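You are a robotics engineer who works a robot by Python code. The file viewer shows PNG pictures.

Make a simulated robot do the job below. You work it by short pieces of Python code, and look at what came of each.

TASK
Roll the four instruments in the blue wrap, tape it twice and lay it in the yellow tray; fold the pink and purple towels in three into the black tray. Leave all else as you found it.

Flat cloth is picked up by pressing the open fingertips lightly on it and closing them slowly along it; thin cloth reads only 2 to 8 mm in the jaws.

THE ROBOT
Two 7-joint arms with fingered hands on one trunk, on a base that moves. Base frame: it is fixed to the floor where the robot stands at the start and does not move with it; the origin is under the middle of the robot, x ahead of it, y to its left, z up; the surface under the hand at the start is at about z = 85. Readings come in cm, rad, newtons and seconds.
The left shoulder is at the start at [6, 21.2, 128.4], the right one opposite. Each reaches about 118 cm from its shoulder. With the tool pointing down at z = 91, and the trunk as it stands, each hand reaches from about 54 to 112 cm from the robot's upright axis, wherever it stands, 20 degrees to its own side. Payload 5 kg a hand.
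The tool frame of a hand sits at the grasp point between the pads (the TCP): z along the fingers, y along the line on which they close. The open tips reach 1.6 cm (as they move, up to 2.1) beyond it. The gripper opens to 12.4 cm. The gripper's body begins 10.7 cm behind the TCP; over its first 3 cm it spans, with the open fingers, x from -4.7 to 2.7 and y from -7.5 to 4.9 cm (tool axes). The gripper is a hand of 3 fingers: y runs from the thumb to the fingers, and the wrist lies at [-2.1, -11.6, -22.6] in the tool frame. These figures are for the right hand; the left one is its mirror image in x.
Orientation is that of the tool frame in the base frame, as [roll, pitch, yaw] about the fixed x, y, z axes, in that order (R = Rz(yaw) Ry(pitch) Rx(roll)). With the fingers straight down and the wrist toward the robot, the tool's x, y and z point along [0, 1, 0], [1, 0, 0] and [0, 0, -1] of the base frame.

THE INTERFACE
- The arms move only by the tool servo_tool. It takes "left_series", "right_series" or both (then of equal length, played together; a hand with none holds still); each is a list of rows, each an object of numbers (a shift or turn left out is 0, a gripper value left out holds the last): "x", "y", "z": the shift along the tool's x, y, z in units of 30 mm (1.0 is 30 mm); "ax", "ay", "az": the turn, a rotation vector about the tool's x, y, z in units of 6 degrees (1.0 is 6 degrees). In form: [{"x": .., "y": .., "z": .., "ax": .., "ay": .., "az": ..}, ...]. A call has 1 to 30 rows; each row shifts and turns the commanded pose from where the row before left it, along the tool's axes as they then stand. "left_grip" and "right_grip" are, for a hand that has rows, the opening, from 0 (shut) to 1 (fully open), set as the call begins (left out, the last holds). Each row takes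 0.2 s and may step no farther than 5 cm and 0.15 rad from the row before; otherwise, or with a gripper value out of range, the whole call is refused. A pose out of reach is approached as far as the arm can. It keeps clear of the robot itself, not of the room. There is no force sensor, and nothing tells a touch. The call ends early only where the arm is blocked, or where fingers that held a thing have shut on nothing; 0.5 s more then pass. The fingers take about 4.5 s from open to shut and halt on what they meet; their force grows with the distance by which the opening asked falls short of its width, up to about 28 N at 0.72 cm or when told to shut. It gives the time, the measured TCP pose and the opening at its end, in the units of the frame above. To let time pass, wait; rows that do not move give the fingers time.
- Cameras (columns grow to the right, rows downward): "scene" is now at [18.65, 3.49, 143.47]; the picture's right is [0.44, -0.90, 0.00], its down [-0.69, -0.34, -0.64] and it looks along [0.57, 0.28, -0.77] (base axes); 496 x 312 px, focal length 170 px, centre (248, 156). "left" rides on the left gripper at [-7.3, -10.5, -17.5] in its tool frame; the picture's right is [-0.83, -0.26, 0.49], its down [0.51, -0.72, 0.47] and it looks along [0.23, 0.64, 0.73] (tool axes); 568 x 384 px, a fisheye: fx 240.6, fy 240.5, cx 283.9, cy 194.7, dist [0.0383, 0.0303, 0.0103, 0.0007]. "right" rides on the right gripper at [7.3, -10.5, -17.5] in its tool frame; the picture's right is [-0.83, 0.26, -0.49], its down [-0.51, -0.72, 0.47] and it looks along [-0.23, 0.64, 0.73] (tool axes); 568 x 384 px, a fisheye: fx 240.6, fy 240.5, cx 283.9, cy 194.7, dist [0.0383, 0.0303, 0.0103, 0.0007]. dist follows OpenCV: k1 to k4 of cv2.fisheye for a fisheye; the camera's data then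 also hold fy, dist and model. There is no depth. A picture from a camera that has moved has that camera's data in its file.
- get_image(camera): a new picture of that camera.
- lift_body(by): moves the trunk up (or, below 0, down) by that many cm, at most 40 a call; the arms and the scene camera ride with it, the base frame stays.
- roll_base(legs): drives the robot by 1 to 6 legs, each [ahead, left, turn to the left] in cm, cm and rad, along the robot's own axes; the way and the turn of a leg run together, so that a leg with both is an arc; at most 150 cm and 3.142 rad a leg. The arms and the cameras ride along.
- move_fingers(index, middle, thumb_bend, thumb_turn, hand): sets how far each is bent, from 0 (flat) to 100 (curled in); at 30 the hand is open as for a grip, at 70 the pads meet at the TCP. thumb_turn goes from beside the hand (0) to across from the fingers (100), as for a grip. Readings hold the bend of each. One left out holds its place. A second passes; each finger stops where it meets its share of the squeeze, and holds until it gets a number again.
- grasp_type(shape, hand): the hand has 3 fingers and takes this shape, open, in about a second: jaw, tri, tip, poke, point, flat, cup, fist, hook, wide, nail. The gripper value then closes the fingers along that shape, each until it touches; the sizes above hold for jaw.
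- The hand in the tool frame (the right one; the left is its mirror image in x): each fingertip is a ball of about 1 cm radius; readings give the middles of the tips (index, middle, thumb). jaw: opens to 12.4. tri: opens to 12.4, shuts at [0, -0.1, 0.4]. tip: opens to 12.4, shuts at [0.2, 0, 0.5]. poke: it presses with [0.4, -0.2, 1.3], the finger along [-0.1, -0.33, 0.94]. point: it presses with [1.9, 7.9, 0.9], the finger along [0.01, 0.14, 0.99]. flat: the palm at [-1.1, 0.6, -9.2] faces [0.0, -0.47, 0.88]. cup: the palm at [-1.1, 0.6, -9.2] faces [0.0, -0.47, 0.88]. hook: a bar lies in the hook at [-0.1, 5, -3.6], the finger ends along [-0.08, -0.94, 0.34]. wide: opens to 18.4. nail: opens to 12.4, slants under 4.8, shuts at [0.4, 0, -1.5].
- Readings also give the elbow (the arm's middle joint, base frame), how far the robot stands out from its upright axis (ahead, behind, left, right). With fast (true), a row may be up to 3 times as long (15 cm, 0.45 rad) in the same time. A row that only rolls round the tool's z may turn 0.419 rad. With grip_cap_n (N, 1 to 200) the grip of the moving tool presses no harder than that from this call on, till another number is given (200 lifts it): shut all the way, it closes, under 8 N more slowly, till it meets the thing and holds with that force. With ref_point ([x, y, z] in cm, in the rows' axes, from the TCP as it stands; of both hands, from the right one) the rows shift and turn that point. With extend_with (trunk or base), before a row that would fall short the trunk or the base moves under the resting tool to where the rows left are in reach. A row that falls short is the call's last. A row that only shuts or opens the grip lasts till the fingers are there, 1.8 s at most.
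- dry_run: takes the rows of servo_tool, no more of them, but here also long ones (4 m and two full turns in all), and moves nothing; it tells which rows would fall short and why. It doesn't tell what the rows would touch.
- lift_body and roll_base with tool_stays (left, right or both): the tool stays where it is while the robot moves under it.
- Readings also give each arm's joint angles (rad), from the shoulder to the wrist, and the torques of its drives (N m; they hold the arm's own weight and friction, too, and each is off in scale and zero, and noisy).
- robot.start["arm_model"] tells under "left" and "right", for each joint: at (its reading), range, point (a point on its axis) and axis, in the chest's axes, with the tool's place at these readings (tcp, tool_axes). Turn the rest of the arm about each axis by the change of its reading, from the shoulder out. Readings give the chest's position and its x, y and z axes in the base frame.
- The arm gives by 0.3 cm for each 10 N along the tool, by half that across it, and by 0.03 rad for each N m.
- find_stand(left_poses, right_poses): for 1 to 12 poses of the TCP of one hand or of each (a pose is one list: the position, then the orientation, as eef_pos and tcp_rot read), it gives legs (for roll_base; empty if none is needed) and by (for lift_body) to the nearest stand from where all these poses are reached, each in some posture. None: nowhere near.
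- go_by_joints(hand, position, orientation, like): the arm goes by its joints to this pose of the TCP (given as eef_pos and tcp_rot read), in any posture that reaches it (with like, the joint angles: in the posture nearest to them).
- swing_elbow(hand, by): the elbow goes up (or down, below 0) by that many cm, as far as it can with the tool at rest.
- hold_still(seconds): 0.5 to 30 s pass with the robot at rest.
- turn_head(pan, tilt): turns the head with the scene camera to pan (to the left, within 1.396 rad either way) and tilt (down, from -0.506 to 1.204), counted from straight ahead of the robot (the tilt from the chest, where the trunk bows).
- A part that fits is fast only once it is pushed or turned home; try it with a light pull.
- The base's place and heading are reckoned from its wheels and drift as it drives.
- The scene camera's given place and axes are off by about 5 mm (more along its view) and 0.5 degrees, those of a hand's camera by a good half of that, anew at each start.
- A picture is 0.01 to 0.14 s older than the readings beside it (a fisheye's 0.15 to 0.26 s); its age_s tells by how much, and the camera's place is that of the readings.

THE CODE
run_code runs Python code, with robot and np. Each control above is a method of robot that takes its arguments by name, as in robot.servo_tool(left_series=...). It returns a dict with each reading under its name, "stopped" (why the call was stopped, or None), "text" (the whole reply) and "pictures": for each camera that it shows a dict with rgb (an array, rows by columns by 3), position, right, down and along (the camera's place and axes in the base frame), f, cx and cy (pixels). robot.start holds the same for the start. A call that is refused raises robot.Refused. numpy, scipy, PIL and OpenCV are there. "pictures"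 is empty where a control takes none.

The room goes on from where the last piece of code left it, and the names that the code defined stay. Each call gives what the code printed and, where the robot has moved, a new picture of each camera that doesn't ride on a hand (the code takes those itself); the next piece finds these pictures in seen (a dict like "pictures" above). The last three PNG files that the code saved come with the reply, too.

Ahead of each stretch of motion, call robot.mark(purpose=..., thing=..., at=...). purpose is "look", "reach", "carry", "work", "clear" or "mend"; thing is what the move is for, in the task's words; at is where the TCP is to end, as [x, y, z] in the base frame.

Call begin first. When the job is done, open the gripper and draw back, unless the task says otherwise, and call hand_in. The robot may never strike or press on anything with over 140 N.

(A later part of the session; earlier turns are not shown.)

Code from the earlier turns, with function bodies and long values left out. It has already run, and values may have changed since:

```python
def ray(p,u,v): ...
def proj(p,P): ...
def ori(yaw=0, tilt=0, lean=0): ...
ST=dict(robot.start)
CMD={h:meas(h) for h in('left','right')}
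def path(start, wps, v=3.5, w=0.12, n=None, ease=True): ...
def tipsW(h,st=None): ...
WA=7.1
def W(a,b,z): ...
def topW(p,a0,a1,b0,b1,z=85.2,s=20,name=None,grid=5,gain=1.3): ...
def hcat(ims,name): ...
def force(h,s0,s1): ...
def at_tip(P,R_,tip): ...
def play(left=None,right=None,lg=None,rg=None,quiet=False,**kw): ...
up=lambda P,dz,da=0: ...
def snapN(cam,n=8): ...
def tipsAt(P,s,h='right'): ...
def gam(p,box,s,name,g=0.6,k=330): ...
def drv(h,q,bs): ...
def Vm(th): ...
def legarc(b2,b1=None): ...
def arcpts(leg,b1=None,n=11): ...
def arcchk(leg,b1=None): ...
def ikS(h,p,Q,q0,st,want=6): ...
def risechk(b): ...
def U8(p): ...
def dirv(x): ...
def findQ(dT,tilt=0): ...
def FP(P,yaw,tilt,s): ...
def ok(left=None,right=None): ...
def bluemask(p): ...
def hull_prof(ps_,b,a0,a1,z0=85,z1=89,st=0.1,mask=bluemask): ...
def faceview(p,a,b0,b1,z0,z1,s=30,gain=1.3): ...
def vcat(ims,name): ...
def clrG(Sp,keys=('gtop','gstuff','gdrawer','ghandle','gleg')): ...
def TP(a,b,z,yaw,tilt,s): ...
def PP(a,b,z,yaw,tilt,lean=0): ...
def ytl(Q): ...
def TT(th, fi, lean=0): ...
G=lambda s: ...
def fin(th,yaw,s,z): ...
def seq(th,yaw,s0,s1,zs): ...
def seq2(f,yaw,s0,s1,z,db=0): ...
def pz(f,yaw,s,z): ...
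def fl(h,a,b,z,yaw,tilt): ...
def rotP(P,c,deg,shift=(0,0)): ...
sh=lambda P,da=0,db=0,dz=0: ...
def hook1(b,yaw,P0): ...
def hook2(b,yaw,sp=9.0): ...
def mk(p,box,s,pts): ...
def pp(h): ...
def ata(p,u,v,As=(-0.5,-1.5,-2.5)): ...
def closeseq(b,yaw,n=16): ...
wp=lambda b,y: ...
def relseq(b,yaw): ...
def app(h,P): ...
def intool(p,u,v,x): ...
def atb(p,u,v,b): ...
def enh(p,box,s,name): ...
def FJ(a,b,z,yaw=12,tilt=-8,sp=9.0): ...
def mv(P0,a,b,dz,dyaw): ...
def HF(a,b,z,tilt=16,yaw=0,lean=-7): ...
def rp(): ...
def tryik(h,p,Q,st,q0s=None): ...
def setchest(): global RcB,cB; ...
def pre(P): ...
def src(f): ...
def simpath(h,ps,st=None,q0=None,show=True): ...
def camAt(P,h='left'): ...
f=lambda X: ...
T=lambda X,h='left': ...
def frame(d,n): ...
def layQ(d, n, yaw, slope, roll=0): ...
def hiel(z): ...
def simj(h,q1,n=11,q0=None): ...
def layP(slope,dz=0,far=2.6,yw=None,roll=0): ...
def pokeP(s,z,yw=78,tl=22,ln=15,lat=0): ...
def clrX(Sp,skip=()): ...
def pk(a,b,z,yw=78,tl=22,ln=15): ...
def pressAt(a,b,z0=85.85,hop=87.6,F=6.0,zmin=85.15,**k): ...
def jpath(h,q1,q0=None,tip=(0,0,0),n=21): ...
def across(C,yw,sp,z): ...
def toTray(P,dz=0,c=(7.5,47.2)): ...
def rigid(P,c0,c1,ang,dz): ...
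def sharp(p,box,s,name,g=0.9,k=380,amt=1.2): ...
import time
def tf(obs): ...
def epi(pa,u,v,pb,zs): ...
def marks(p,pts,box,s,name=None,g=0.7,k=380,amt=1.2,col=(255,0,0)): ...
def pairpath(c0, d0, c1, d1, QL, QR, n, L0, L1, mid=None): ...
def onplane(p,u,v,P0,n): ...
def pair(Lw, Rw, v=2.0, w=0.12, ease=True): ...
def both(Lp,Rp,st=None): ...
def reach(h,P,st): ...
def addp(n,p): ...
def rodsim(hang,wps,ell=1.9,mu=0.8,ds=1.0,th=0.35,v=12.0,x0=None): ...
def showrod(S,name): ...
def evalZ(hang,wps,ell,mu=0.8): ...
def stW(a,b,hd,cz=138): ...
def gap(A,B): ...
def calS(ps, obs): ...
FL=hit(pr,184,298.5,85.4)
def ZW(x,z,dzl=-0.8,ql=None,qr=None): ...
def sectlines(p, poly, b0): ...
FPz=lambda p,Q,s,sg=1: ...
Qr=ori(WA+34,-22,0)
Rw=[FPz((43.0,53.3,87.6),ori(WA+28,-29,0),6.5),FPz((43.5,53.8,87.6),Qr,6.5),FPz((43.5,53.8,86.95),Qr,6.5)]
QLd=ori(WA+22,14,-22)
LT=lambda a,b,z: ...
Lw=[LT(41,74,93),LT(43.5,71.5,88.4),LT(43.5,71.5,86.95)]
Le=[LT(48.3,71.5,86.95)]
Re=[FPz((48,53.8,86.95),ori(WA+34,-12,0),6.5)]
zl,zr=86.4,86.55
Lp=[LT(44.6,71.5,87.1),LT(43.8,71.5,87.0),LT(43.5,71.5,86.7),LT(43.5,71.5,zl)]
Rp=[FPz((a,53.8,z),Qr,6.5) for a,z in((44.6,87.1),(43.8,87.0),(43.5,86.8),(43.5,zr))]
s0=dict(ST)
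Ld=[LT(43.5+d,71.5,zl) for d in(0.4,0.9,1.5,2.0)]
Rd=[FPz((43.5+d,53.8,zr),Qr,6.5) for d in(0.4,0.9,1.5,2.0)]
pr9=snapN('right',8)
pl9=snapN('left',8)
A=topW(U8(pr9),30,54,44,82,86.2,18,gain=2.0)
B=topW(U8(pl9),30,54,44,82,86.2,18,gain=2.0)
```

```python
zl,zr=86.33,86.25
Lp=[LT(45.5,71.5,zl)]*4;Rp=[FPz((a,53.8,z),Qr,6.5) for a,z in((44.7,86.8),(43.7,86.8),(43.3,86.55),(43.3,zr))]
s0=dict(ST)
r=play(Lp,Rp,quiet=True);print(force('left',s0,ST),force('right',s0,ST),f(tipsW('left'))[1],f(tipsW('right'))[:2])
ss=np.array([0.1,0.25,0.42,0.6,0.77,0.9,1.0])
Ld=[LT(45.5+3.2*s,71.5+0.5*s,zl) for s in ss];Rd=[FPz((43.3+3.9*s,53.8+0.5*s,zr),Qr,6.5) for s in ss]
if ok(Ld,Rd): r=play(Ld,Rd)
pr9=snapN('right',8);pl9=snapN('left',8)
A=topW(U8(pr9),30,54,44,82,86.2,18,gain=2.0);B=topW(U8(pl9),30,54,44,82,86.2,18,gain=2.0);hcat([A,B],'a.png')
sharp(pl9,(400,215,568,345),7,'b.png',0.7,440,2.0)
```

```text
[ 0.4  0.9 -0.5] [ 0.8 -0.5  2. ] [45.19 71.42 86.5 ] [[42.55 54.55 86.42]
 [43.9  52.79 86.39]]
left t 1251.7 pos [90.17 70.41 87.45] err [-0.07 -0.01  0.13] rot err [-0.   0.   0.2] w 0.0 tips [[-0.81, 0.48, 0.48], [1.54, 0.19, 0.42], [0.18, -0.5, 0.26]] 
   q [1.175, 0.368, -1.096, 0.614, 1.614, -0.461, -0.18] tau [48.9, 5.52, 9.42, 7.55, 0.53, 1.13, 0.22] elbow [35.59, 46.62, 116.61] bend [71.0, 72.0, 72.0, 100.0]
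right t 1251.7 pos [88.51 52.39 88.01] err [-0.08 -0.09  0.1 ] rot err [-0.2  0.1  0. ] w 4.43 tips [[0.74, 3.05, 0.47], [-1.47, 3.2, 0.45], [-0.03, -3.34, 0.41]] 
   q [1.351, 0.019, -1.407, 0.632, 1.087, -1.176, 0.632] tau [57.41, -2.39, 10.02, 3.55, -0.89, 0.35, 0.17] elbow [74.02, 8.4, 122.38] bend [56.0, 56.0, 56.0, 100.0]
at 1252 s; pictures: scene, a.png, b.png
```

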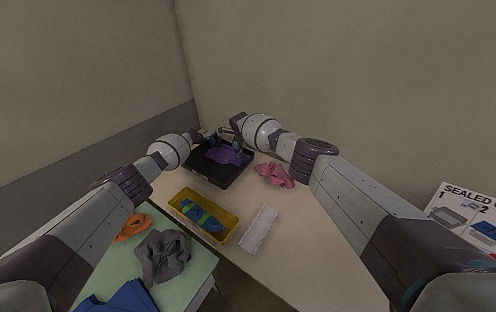

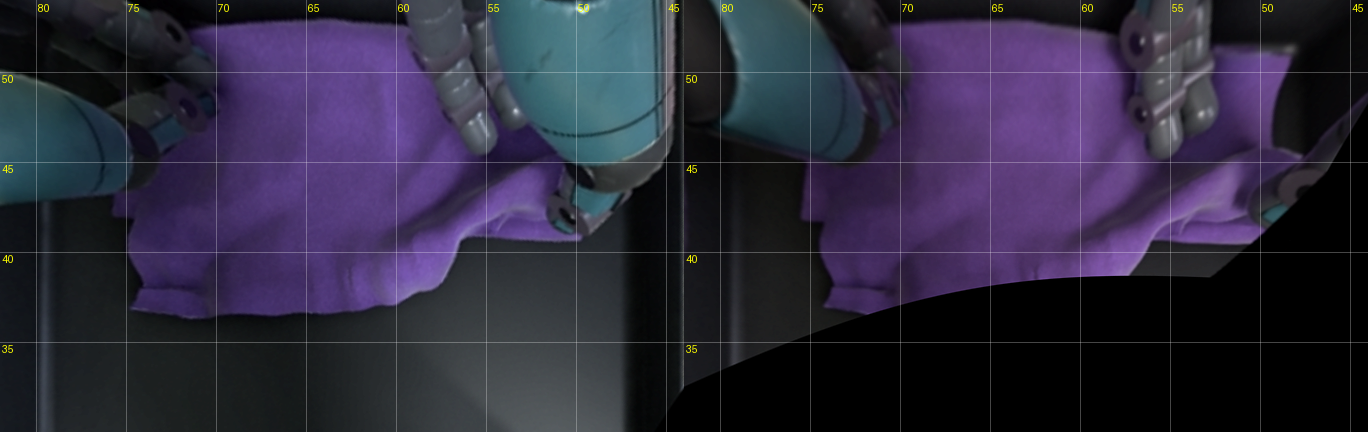

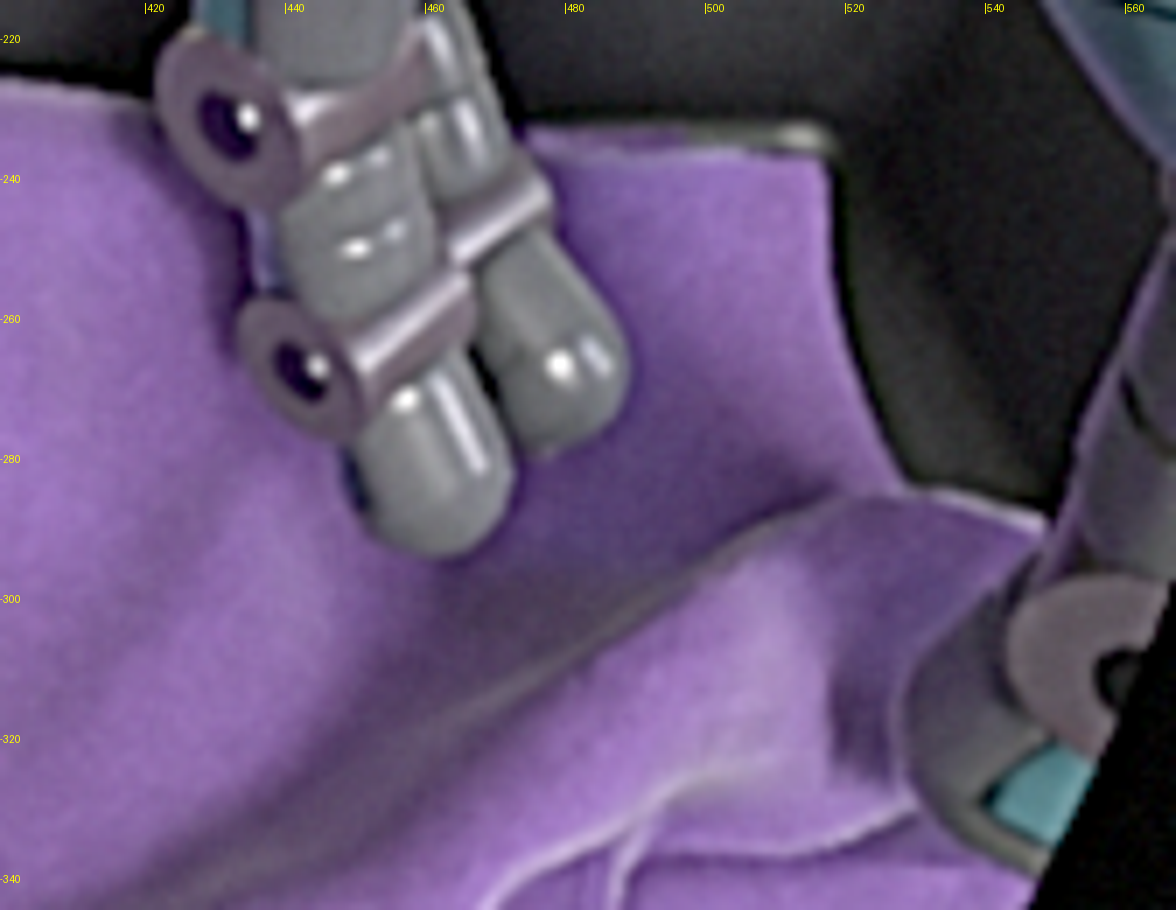

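```python
Lw=[sh(CMD['left'],-0.3,0,2.5),(W(38,72,95),ori(WA+15,5,-12))]
Rw=[sh(CMD['right'],0,0,2.5),(W(41,50.5,96),ori(WA+32,-5,0))]
Lp,Rp=pair(Lw,Rw,v=1.8);both(Lp,Rp)
robot.mark(purpose='mend',thing='purple towel',at=[float(x) for x in Rw[-1][0]])
if ok(Lp,Rp):
    r=play(Lp,Rp,lg=G(5.5))
    pr9=snapN('right',10);pl9=snapN('left',10)
    A=topW(U8(pr9),30,54,44,82,86.2,18,gain=2.0);B=topW(U8(pl9),30,54,44,82,86.2,18,gain=2.0);hcat([A,B],'a.png')
    sharp(pl9,(230,150,568,384),4,'b.png',0.7,440,2.0);sharp(pr9,(90,80,330,320),5,'c.png',0.7,440,2.0)
```

```text
left err [0. 0.] q [ 1.26  0.67 -1.26  1.07  1.44 -0.7   0.05] elbow [-19.  63. 122.] clr (-2.1, 'btray', 12) (-2.1, 'btray', 12)
right err [0. 0.] q [ 1.37  0.3  -1.47  1.31  0.78 -1.23  1.12] elbow [ 31.  -0. 124.] clr (-1.5, 'btray', 12) (-1.5, 'btray', 12)
between hands 1.8 rows 10
left t 1254.4 pos [79.31 70.4  95.  ] err [-0.13  0.01  0.  ] rot err [ 0.2 -0.1 -0. ] w 3.06 tips [[-0.91, 2.61, 0.55], [1.47, 2.68, 0.47], [0.01, -2.77, 0.41]] 
   q [1.262, 0.674, -1.264, 1.073, 1.438, -0.695, 0.052] tau [46.02, 7.97, 17.14, 4.15, 0.45, 1.26, 0.28] elbow [24.1, 53.79, 122.39] bend [59.0, 59.0, 60.0, 100.0]
right t 1254.4 pos [85.23 49.37 96.07] err [-0.03 -0.11  0.07] rot err [ 0.2 -0.2  0. ] w 4.37 tips [[0.82, 3.2, 0.53], [-1.57, 3.18, 0.45], [-0.03, -3.34, 0.41]] 
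   q [1.389, 0.304, -1.496, 1.323, 0.787, -1.216, 1.143] tau [53.64, -0.33, 18.9, 4.48, -1.39, 0.31, 0.34] elbow [82.19, -2.42, 124.21] bend [56.0, 55.0, 56.0, 100.0]
at 1254 s; pictures: scene, a.png, b.png, c.png
```

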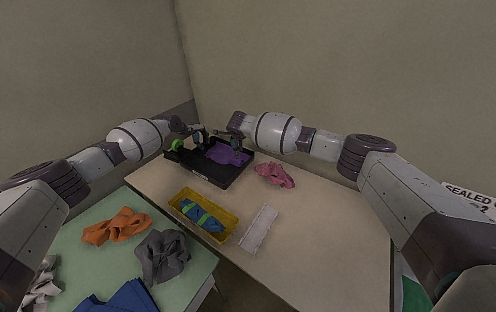

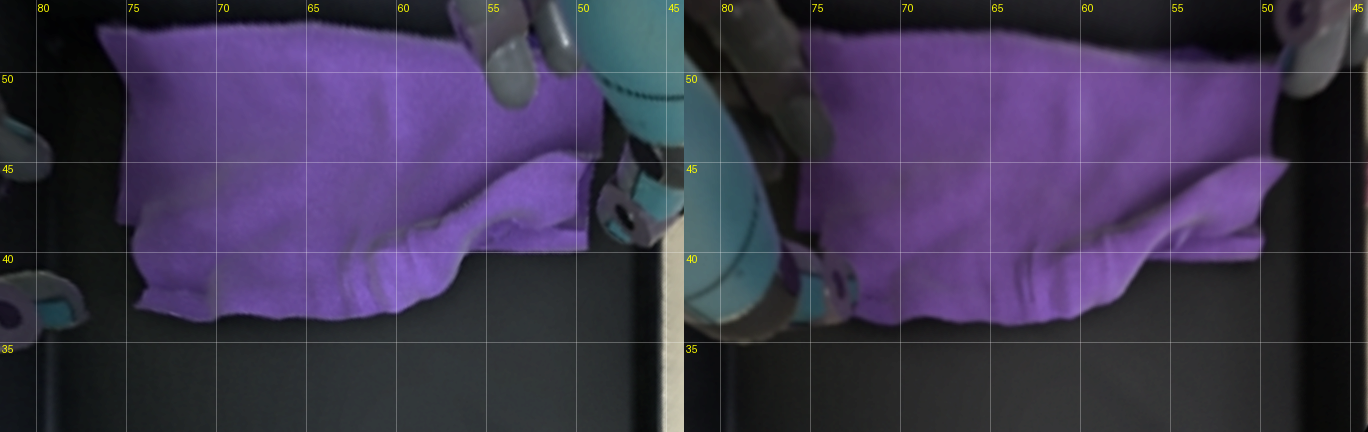

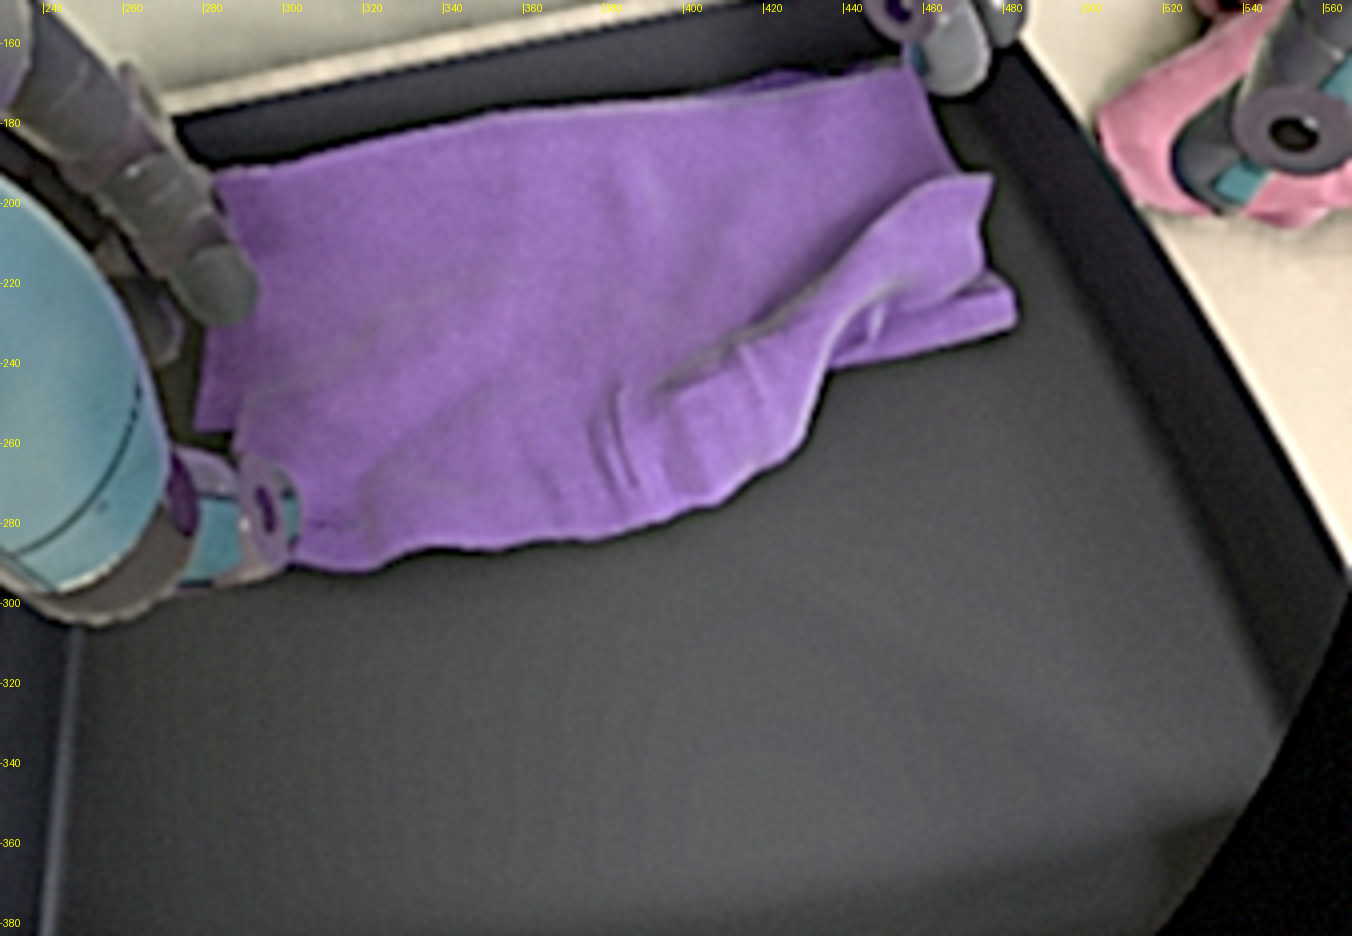

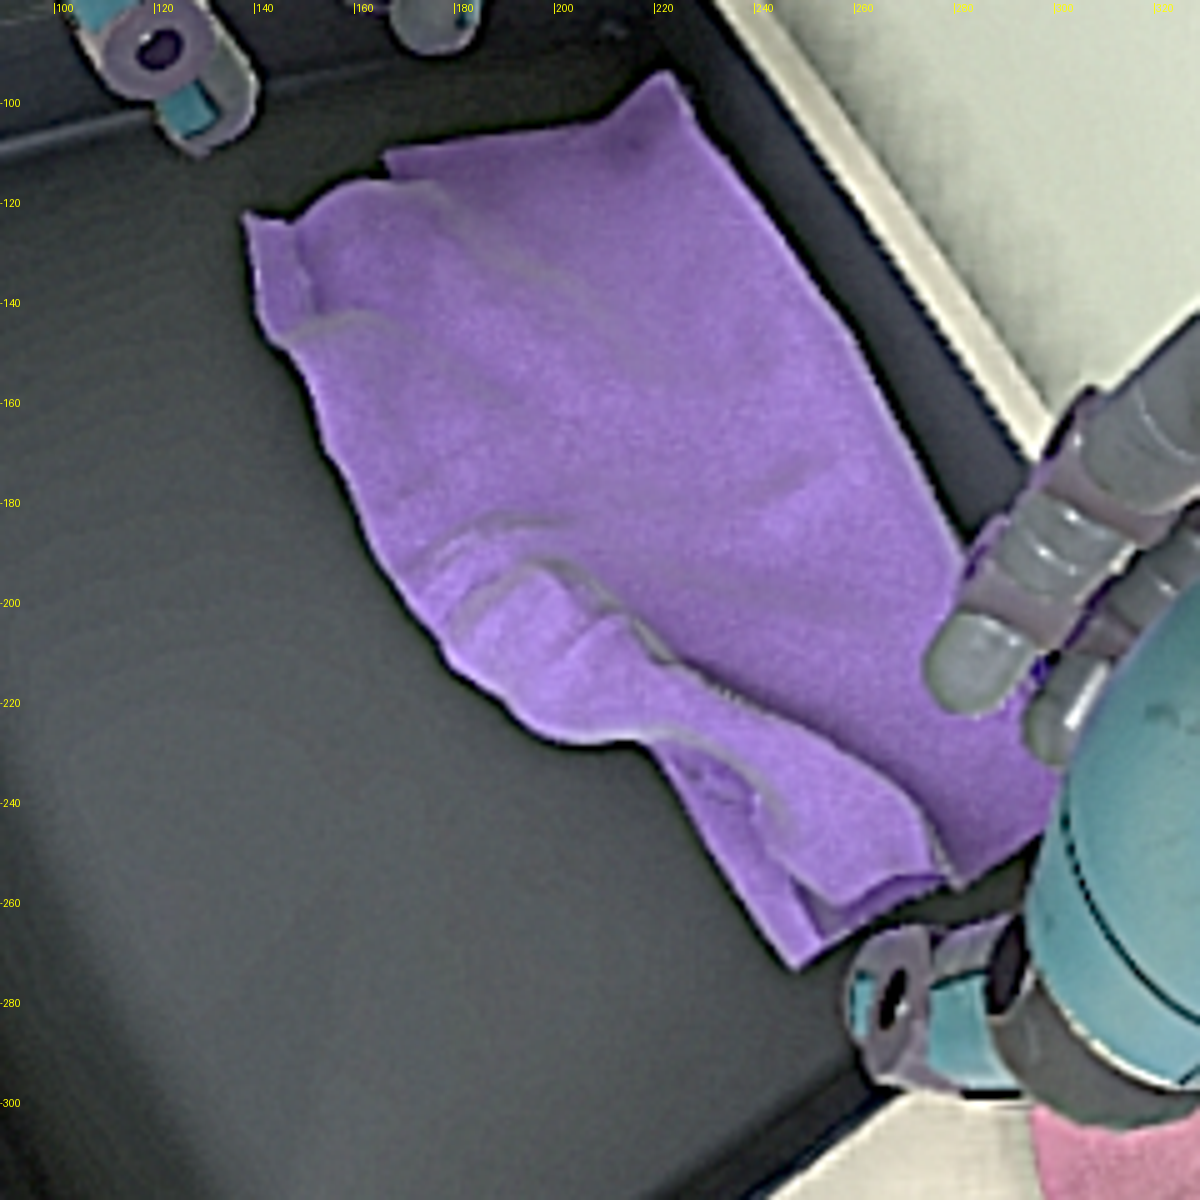

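```python
PT_=TT((40.55,51.3,87.1),fin((40.55,51.3),30,5.6,87.05));print(f(PT_[0]),tipsAt(PT_,5.6))
Rp=path(CMD['right'],[up(PT_,4),up(PT_,1.5),PT_],v=1.6)
Lg=(W(26,76,104),ori(WA+45,0,-35))
Lp=path(CMD['left'],[Lg],n=len(Rp)+2);both(Lp,Rp)
robot.mark(purpose='mend',thing='purple towel',at=[float(x) for x in PT_[0]])
if ok(Lp,Rp):
    r=play(Lp,Rp,rg=G(5.6),quiet=True)
    r=play(None,[PT_]*9,rg=0.0,grip_cap_n=20);rp()
    pr6=snapN('right',4);pl6=snapN('left',4)
    sharp(pr6,(170,150,360,320),5,'a.png',0.7,440,2.0);sharp(pl6,(300,130,540,330),4,'b.png',0.7,440,2.0)
```

```text
[42.97 52.7  87.52] [[44.9  54.73 87.07]
 [46.2  52.71 87.05]
 [40.46 51.25 87.13]]
left err [0. 0.] q [ 1.19  1.02 -1.18  1.45  1.38 -0.63  0.78] elbow [-35.  67. 126.] clr (5.4, 'btray', 12) (5.4, 'btray', 12)
right err [0. 0.] q [ 1.3   0.23 -1.55  1.16  0.62 -1.07  1.23] elbow [ 29.   2. 120.] clr (-2.5, 'btray', 12) (-2.5, 'btray', 12)
between hands 7.0 rows 10
right t 1260.5 pos [86.85 51.85 87.6 ] err [-0.07 -0.07  0.08] rot err [0.1 0.1 0.1] w 0.0 tips [[0.51, 0.4, 0.47], [-1.5, 0.6, 0.49], [-0.42, -1.14, 0.45]] 
   q [1.302, 0.23, -1.538, 1.164, 0.618, -1.072, 1.225] tau [52.41, -1.82, 16.89, 5.46, -1.52, 0.32, 0.18] elbow [79.41, -0.2, 119.89] bend [70.0, 71.0, 70.0, 100.0]
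[[0.51, 0.4, 0.47], [-1.5, 0.6, 0.49], [-0.42, -1.14, 0.45]] [array([42.98, 53.28, 87.13]), array([44.16, 51.65, 87.11]), array([42.12, 51.71, 87.14])] [-2.9 -0.8 -0.1] [-0.07 -0.07  0.08] [-4.44  0.06  4.64 -1.3  -0.82 -0.2  -0.05]
at 1261 s; pictures: scene, a.png, b.png
```

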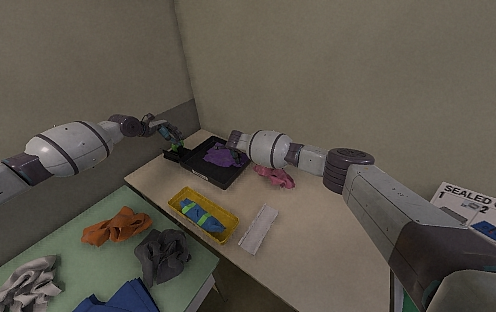

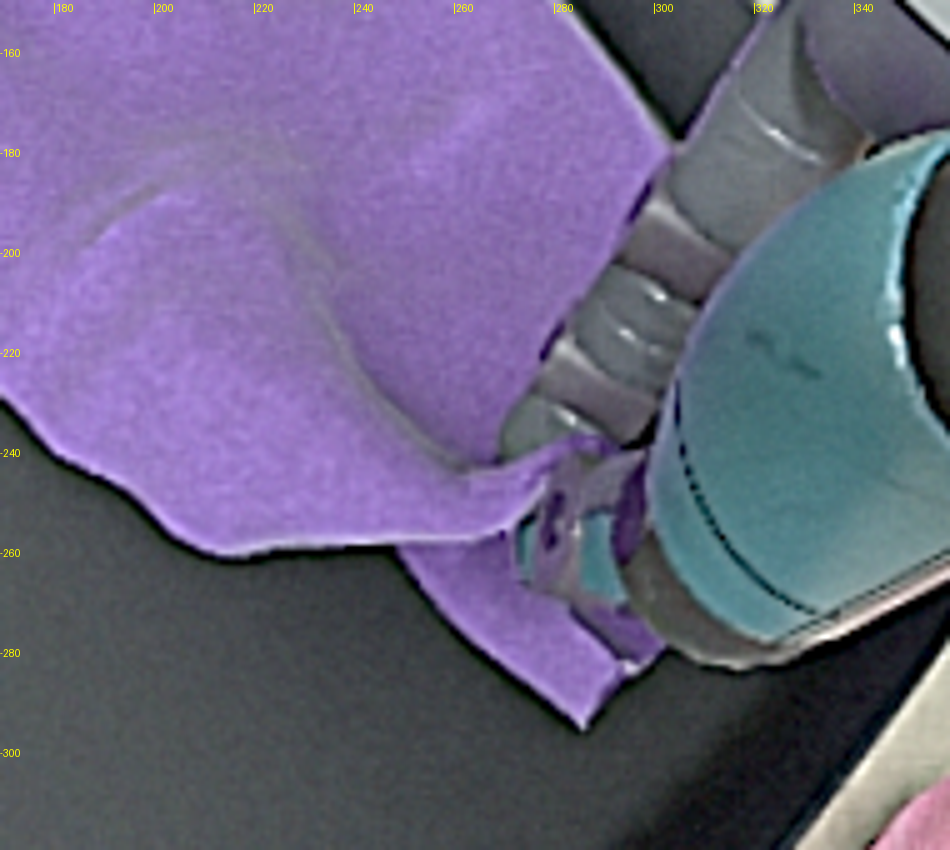

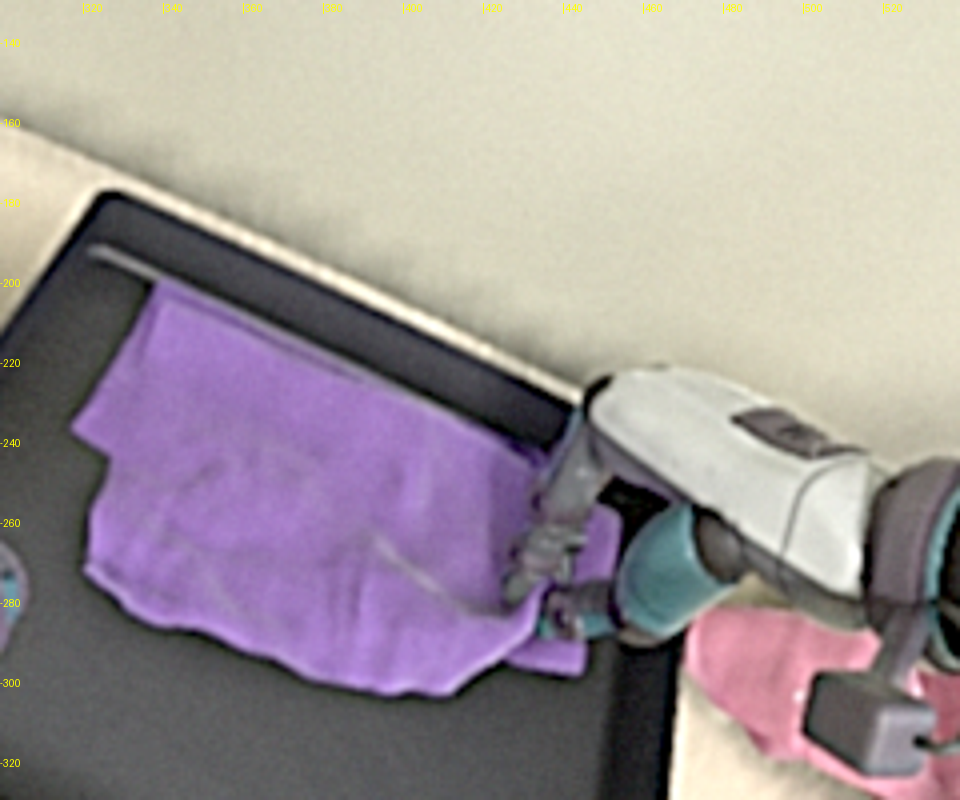

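```python
Rg=(W(37,53,123),ori(WA+40,10,20))
Rp=path(CMD['right'],[(W(42.5,52.8,93),ori(WA+32,1,3)),Rg],v=2.6);both(None,Rp)
robot.mark(purpose='mend',thing='purple towel',at=[float(x) for x in Rg[0]])
if ok(None,Rp):
    r=play(None,Rp);time.sleep(2.5)
    pr=snapN('right',4);pl=snapN('left',4);ps=snapN('scene',8)
    sharp(pr,(150,200,370,384),5,'a.png',0.7,440,1.5);sharp(pl,(280,40,568,340),4,'b.png',0.7,420,1.5);sharp(ps,(185,85,275,190),10,'c.png',0.6,440)
```

```text
right err [0. 0.] q [ 1.53  0.45 -1.28  1.66  0.85 -1.14  1.25] elbow [ 34.  -7. 132.] clr (-1.4, 'btray', 12) (-1.4, 'btray', 12)
between hands 18.0 rows 17
right t 1264.4 pos [ 80.91  51.33 123.06] err [-0.06 -0.1   0.06] rot err [-0.   0.3 -0.1] w 0.0 tips [[0.51, 0.4, 0.47], [-1.5, 0.6, 0.49], [-0.42, -1.14, 0.45]] 
   q [1.527, 0.456, -1.276, 1.66, 0.852, -1.148, 1.251] tau [49.69, 0.54, 20.31, 4.38, -1.28, 0.78, 0.32] elbow [86.32, -8.3, 131.6] bend [70.0, 71.0, 70.0, 100.0]
at 1266 s; pictures: scene, a.png, b.png, c.png
```

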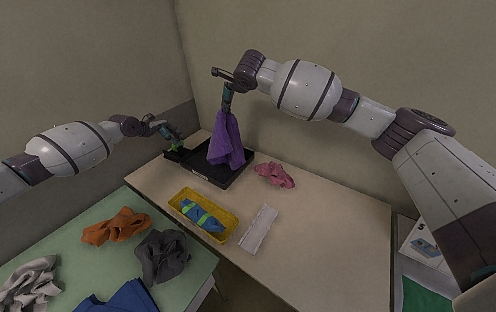

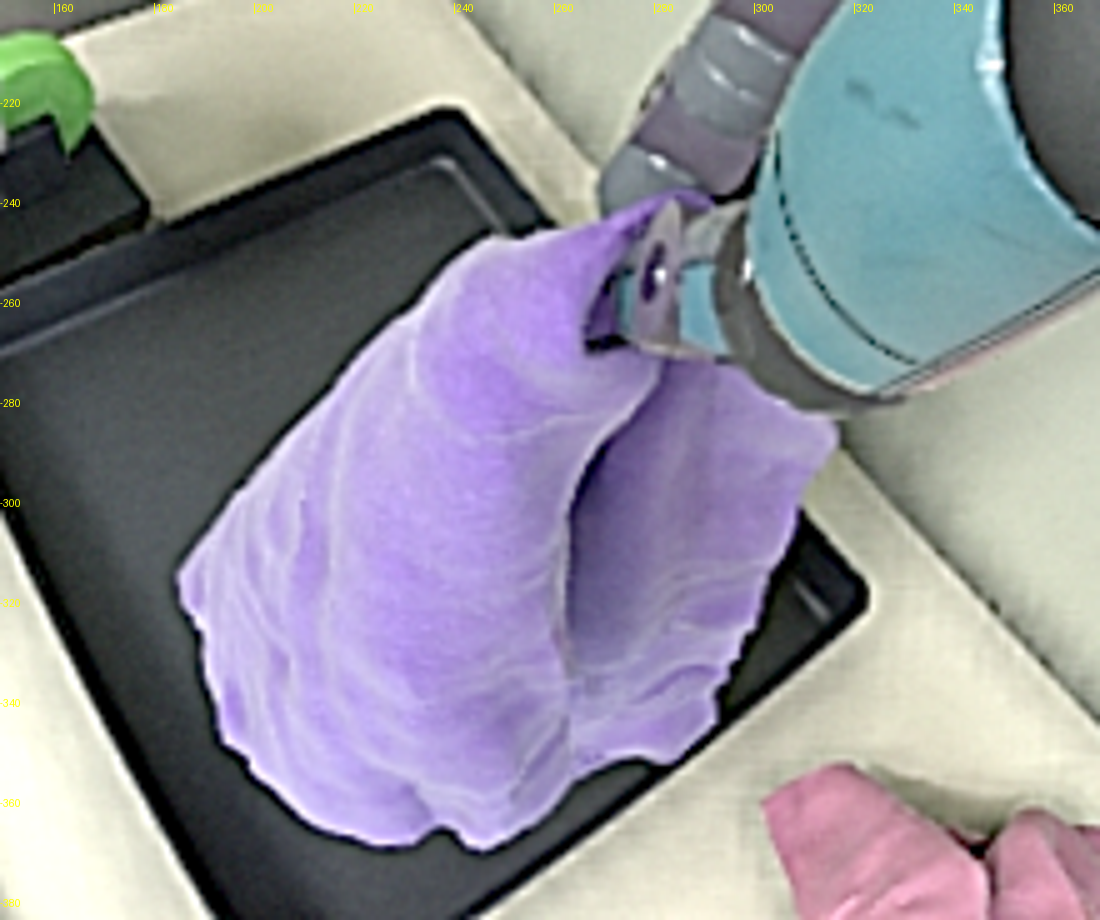

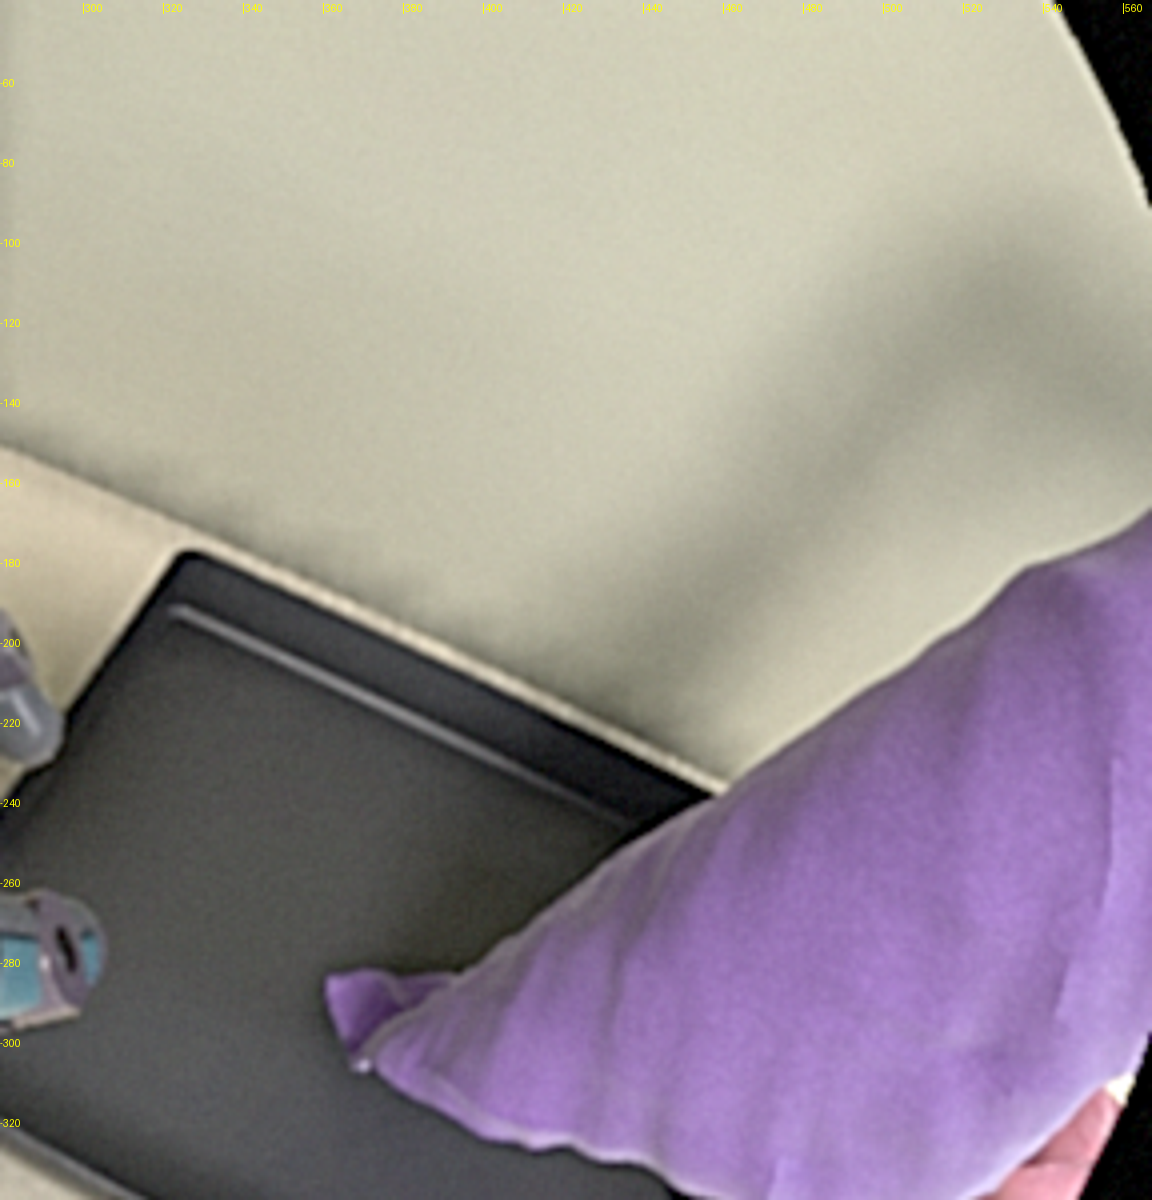

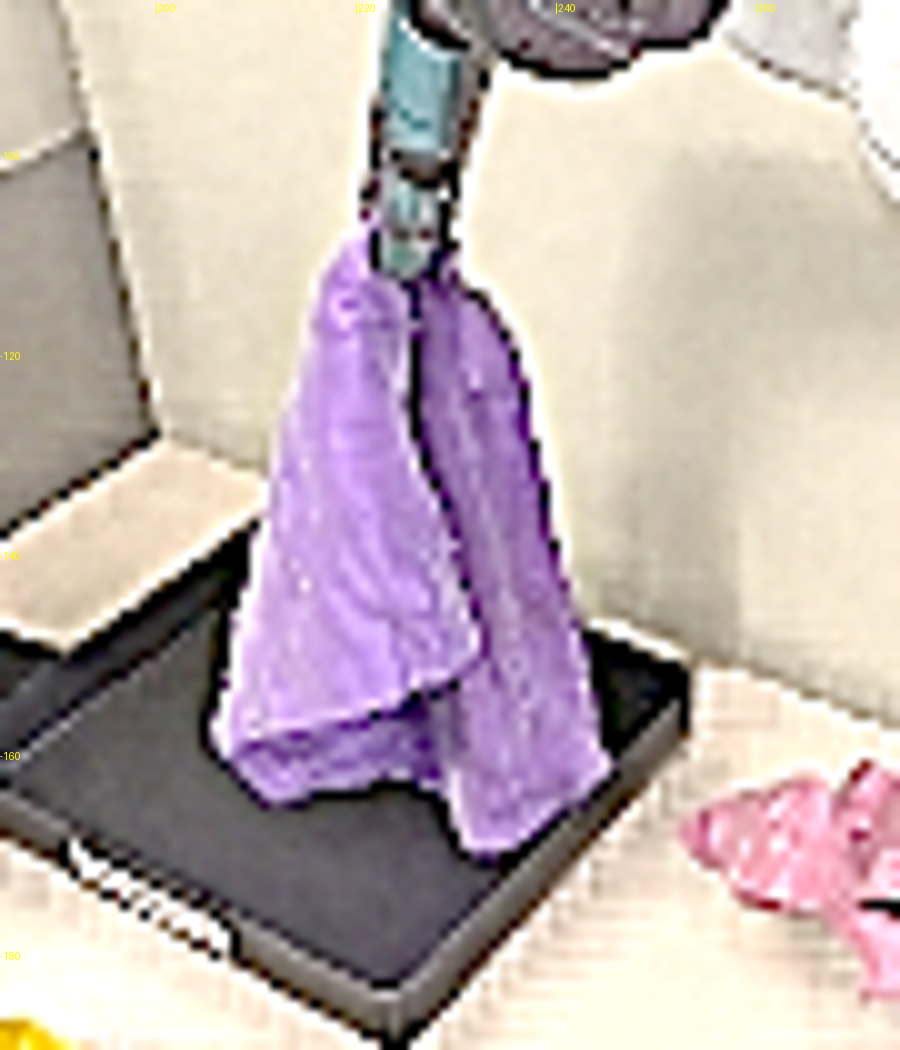

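```python
time.sleep(1.5)
pr=snapN('right',8);pl=snapN('left',8);ps=snapN('scene',16)
pS=calS(ps,[(FL,213,140.5),(W(22.7,46.8,89.8),222.5,185),(W(52.2,46.6,89.8),253,151.5)])
gam(pl,(340,230,568,384),5,'a.png',0.8,380);sharp(pr,(200,290,310,384),10,'b.png',1.0,380,2.0);sharp(ps,(200,130,250,175),20,'c.png',0.8,480,1.0)
for uv in[(232.5,150),(228,152.5),(219,155.5),(207,159),(231,140),(226,128)]:
    print(uv,[(d,proj(pr,X).round().tolist(),proj(pl,X).round().tolist(),f(X).round().tolist()) for d in(72,76,80,84,88) for X in[pS['position']+ray(pS,*uv)*d]])
```

```text
(232.5, 150) [(72, [257.0, 403.0], [624.0, 339.0], [29.0, 43.0, 109.0]), (76, [260.0, 378.0], [579.0, 318.0], [31.0, 45.0, 107.0]), (80, [263.0, 359.0], [542.0, 300.0], [33.0, 47.0, 104.0]), (84, [265.0, 342.0], [511.0, 285.0], [36.0, 49.0, 102.0]), (88, [267.0, 329.0], [485.0, 273.0], [38.0, 51.0, 99.0])]
(228, 152.5) [(72, [238.0, 404.0], [614.0, 357.0], [27.0, 45.0, 109.0]), (76, [242.0, 379.0], [568.0, 333.0], [29.0, 47.0, 106.0]), (80, [246.0, 360.0], [530.0, 314.0], [31.0, 49.0, 103.0]), (84, [249.0, 344.0], [499.0, 298.0], [34.0, 51.0, 101.0]), (88, [252.0, 330.0], [473.0, 285.0], [36.0, 53.0, 98.0])]
(219, 155.5) [(72, [203.0, 400.0], [596.0, 387.0], [24.0, 47.0, 108.0]), (76, [210.0, 377.0], [547.0, 359.0], [26.0, 49.0, 105.0]), (80, [215.0, 357.0], [507.0, 337.0], [28.0, 51.0, 103.0]), (84, [220.0, 342.0], [475.0, 318.0], [30.0, 53.0, 100.0]), (88, [224.0, 328.0], [449.0, 303.0], [32.0, 56.0, 98.0])]
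(207, 159) [(72, [159.0, 395.0], [569.0, 434.0], [20.0, 50.0, 108.0]), (76, [168.0, 372.0], [516.0, 398.0], [22.0, 52.0, 105.0]), (80, [176.0, 353.0], [474.0, 370.0], [24.0, 55.0, 102.0]), (84, [183.0, 338.0], [440.0, 347.0], [26.0, 57.0, 100.0]), (88, [188.0, 325.0], [413.0, 328.0], [27.0, 59.0, 97.0])]
(231, 140) [(72, [264.0, 377.0], [642.0, 299.0], [30.0, 45.0, 113.0]), (76, [267.0, 352.0], [592.0, 278.0], [33.0, 47.0, 110.0]), (80, [270.0, 332.0], [552.0, 262.0], [35.0, 49.0, 108.0]), (84, [272.0, 316.0], [519.0, 248.0], [38.0, 51.0, 105.0]), (88, [273.0, 303.0], [491.0, 237.0], [40.0, 53.0, 103.0])]
(226, 128) [(72, [260.0, 338.0], [665.0, 245.0], [32.0, 48.0, 117.0]), (76, [264.0, 314.0], [607.0, 226.0], [34.0, 51.0, 115.0]), (80, [267.0, 294.0], [560.0, 212.0], [37.0, 53.0, 113.0]), (84, [270.0, 279.0], [523.0, 200.0], [39.0, 55.0, 110.0]), (88, [272.0, 267.0], [492.0, 191.0], [42.0, 57.0, 108.0])]
at 1266 s; pictures: a.png, b.png, c.png
```

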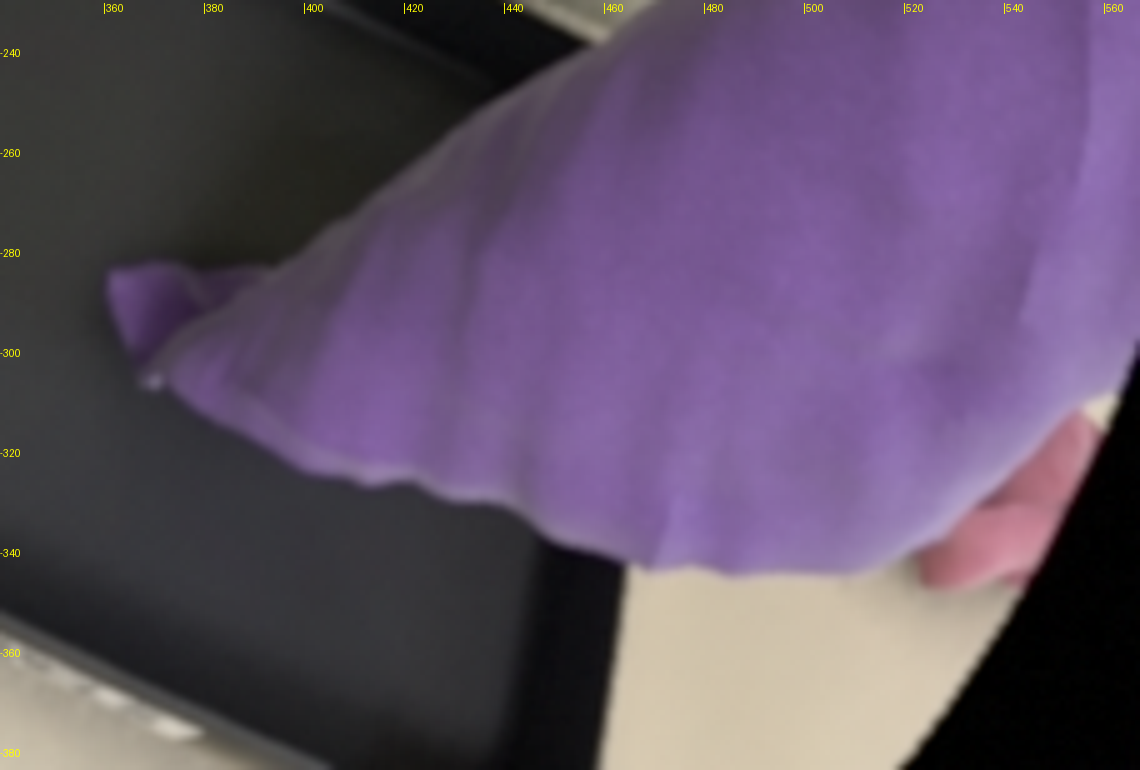

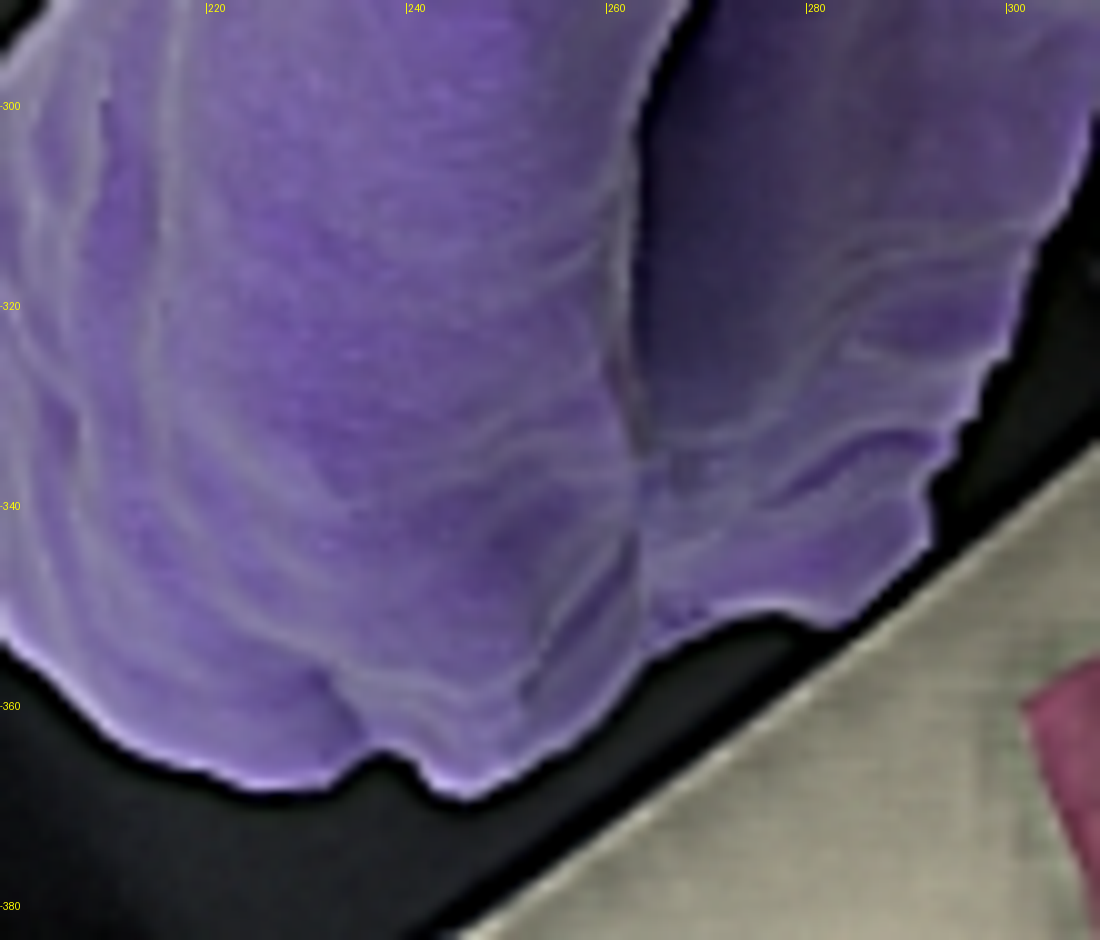

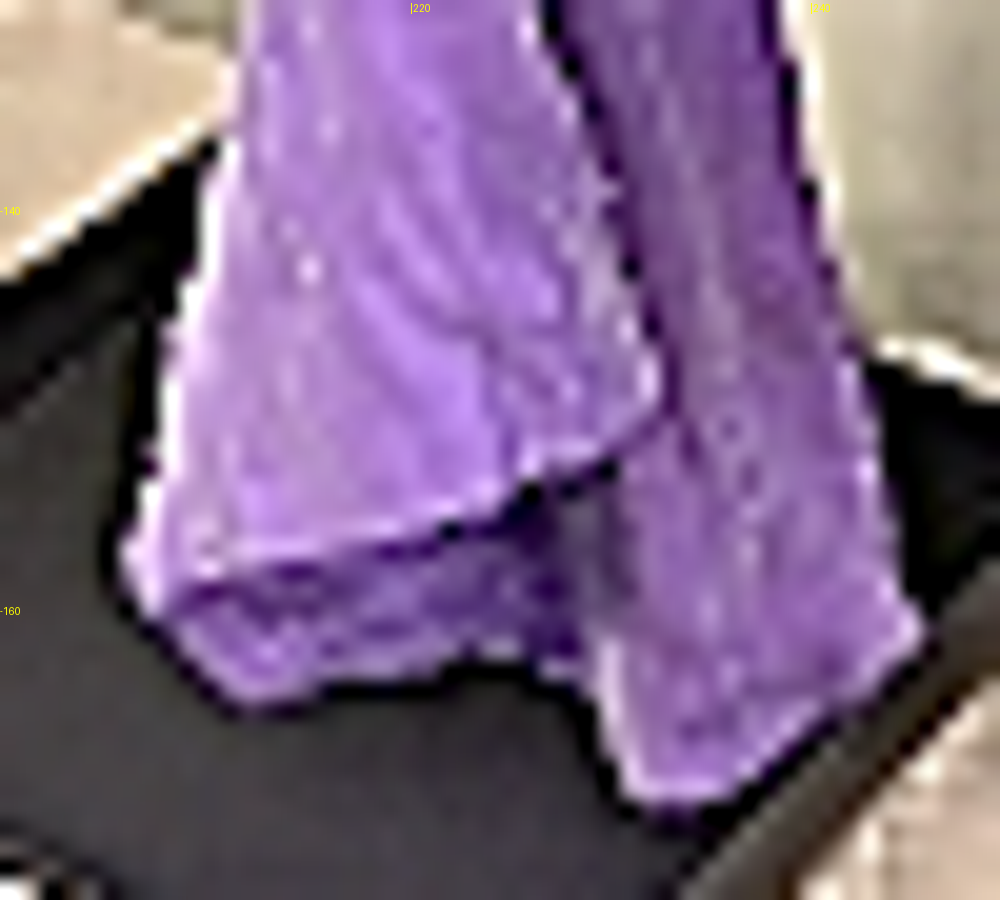

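```python
for pos,o in[((34,50,134),(-20,10,40)),((34,50,134),(-35,5,45)),((33,45,134),(-45,0,50)),((34,50,134),(-30,20,30))]:
    Rg=(W(*pos),ori(WA+o[0],o[1],o[2]));Rp=path(CMD['right'],[(W(36.5,52.5,131),ori(WA+25,10,25)),Rg],v=2.5,w=0.1);print(pos,o);both(None,Rp);print(ok(None,Rp))
for o in[(-30,0,65),(-45,0,60),(-20,0,60)]:
    Lg=(W(27.5,51.5,115.5),ori(WA+o[0],o[1],o[2]));Lp=path(CMD['left'],[(W(20,58,112),ori(WA+0,10,10)),(Lg[0]-Lg[1][:,2]*7,Lg[1]),Lg],v=4,w=0.14);print(o,len(Lp));both(Lp,None);print(ok(Lp))
```

```text
(34, 50, 134) (-20, 10, 40)
right err [0. 0.] q [ 1.69  0.27 -1.35  1.77  0.56 -1.95  2.4 ] elbow [ 32.   2. 139.] clr (15.6, 'wall', 15) (15.6, 'wall', 15)
between hands 22.3 rows 15
True
(34, 50, 134) (-35, 5, 45)
right err [0. 0.] q [ 1.87  0.23 -1.57  1.72  0.77 -1.95  2.77] elbow [ 31.   3. 146.] clr (15.6, 'wall', 15) (15.6, 'wall', 15)
between hands 22.3 rows 17
True
(33, 45, 134) (-45, 0, 50)
right err [0.868 0.064] q [ 1.92  0.32 -1.61  1.86  0.84 -1.95  2.94] elbow [ 32.  -1. 148.] clr (15.6, 'wall', 15) (15.6, 'wall', 15)
between hands 22.3 rows 19
True
(34, 50, 134) (-30, 20, 30)
right err [0. 0.] q [ 2.1   0.07 -1.85  1.55  1.07 -1.95  2.67] elbow [ 25.   8. 156.] clr (15.6, 'wall', 15) (15.6, 'wall', 15)
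between hands 21.7 rows 17
True
(-30, 0, 65) 21
left err [0. 0.] q [ 1.42  0.9  -1.53  2.19  0.14 -1.1   0.13] elbow [-28.  67. 129.] clr (14.0, 'btray', 12) (14.0, 'btray', 12)
between hands 6.3 rows 21
True
(-45, 0, 60) 21
left err [0. 0.] q [ 1.41  1.01 -1.46  2.16  0.41 -0.74 -0.12] elbow [-33.  68. 130.] clr (14.0, 'btray', 12) (14.0, 'btray', 12)
between hands 6.8 rows 21
True
(-20, 0, 60) 20
left err [0. 0.] q [ 1.48  0.82 -1.55  2.16  0.23 -1.29  0.24] elbow [-24.  66. 131.] clr (14.0, 'btray', 12) (14.0, 'btray', 12)
between hands 4.7 rows 20
True
at 1266 s; pictures: scene
```

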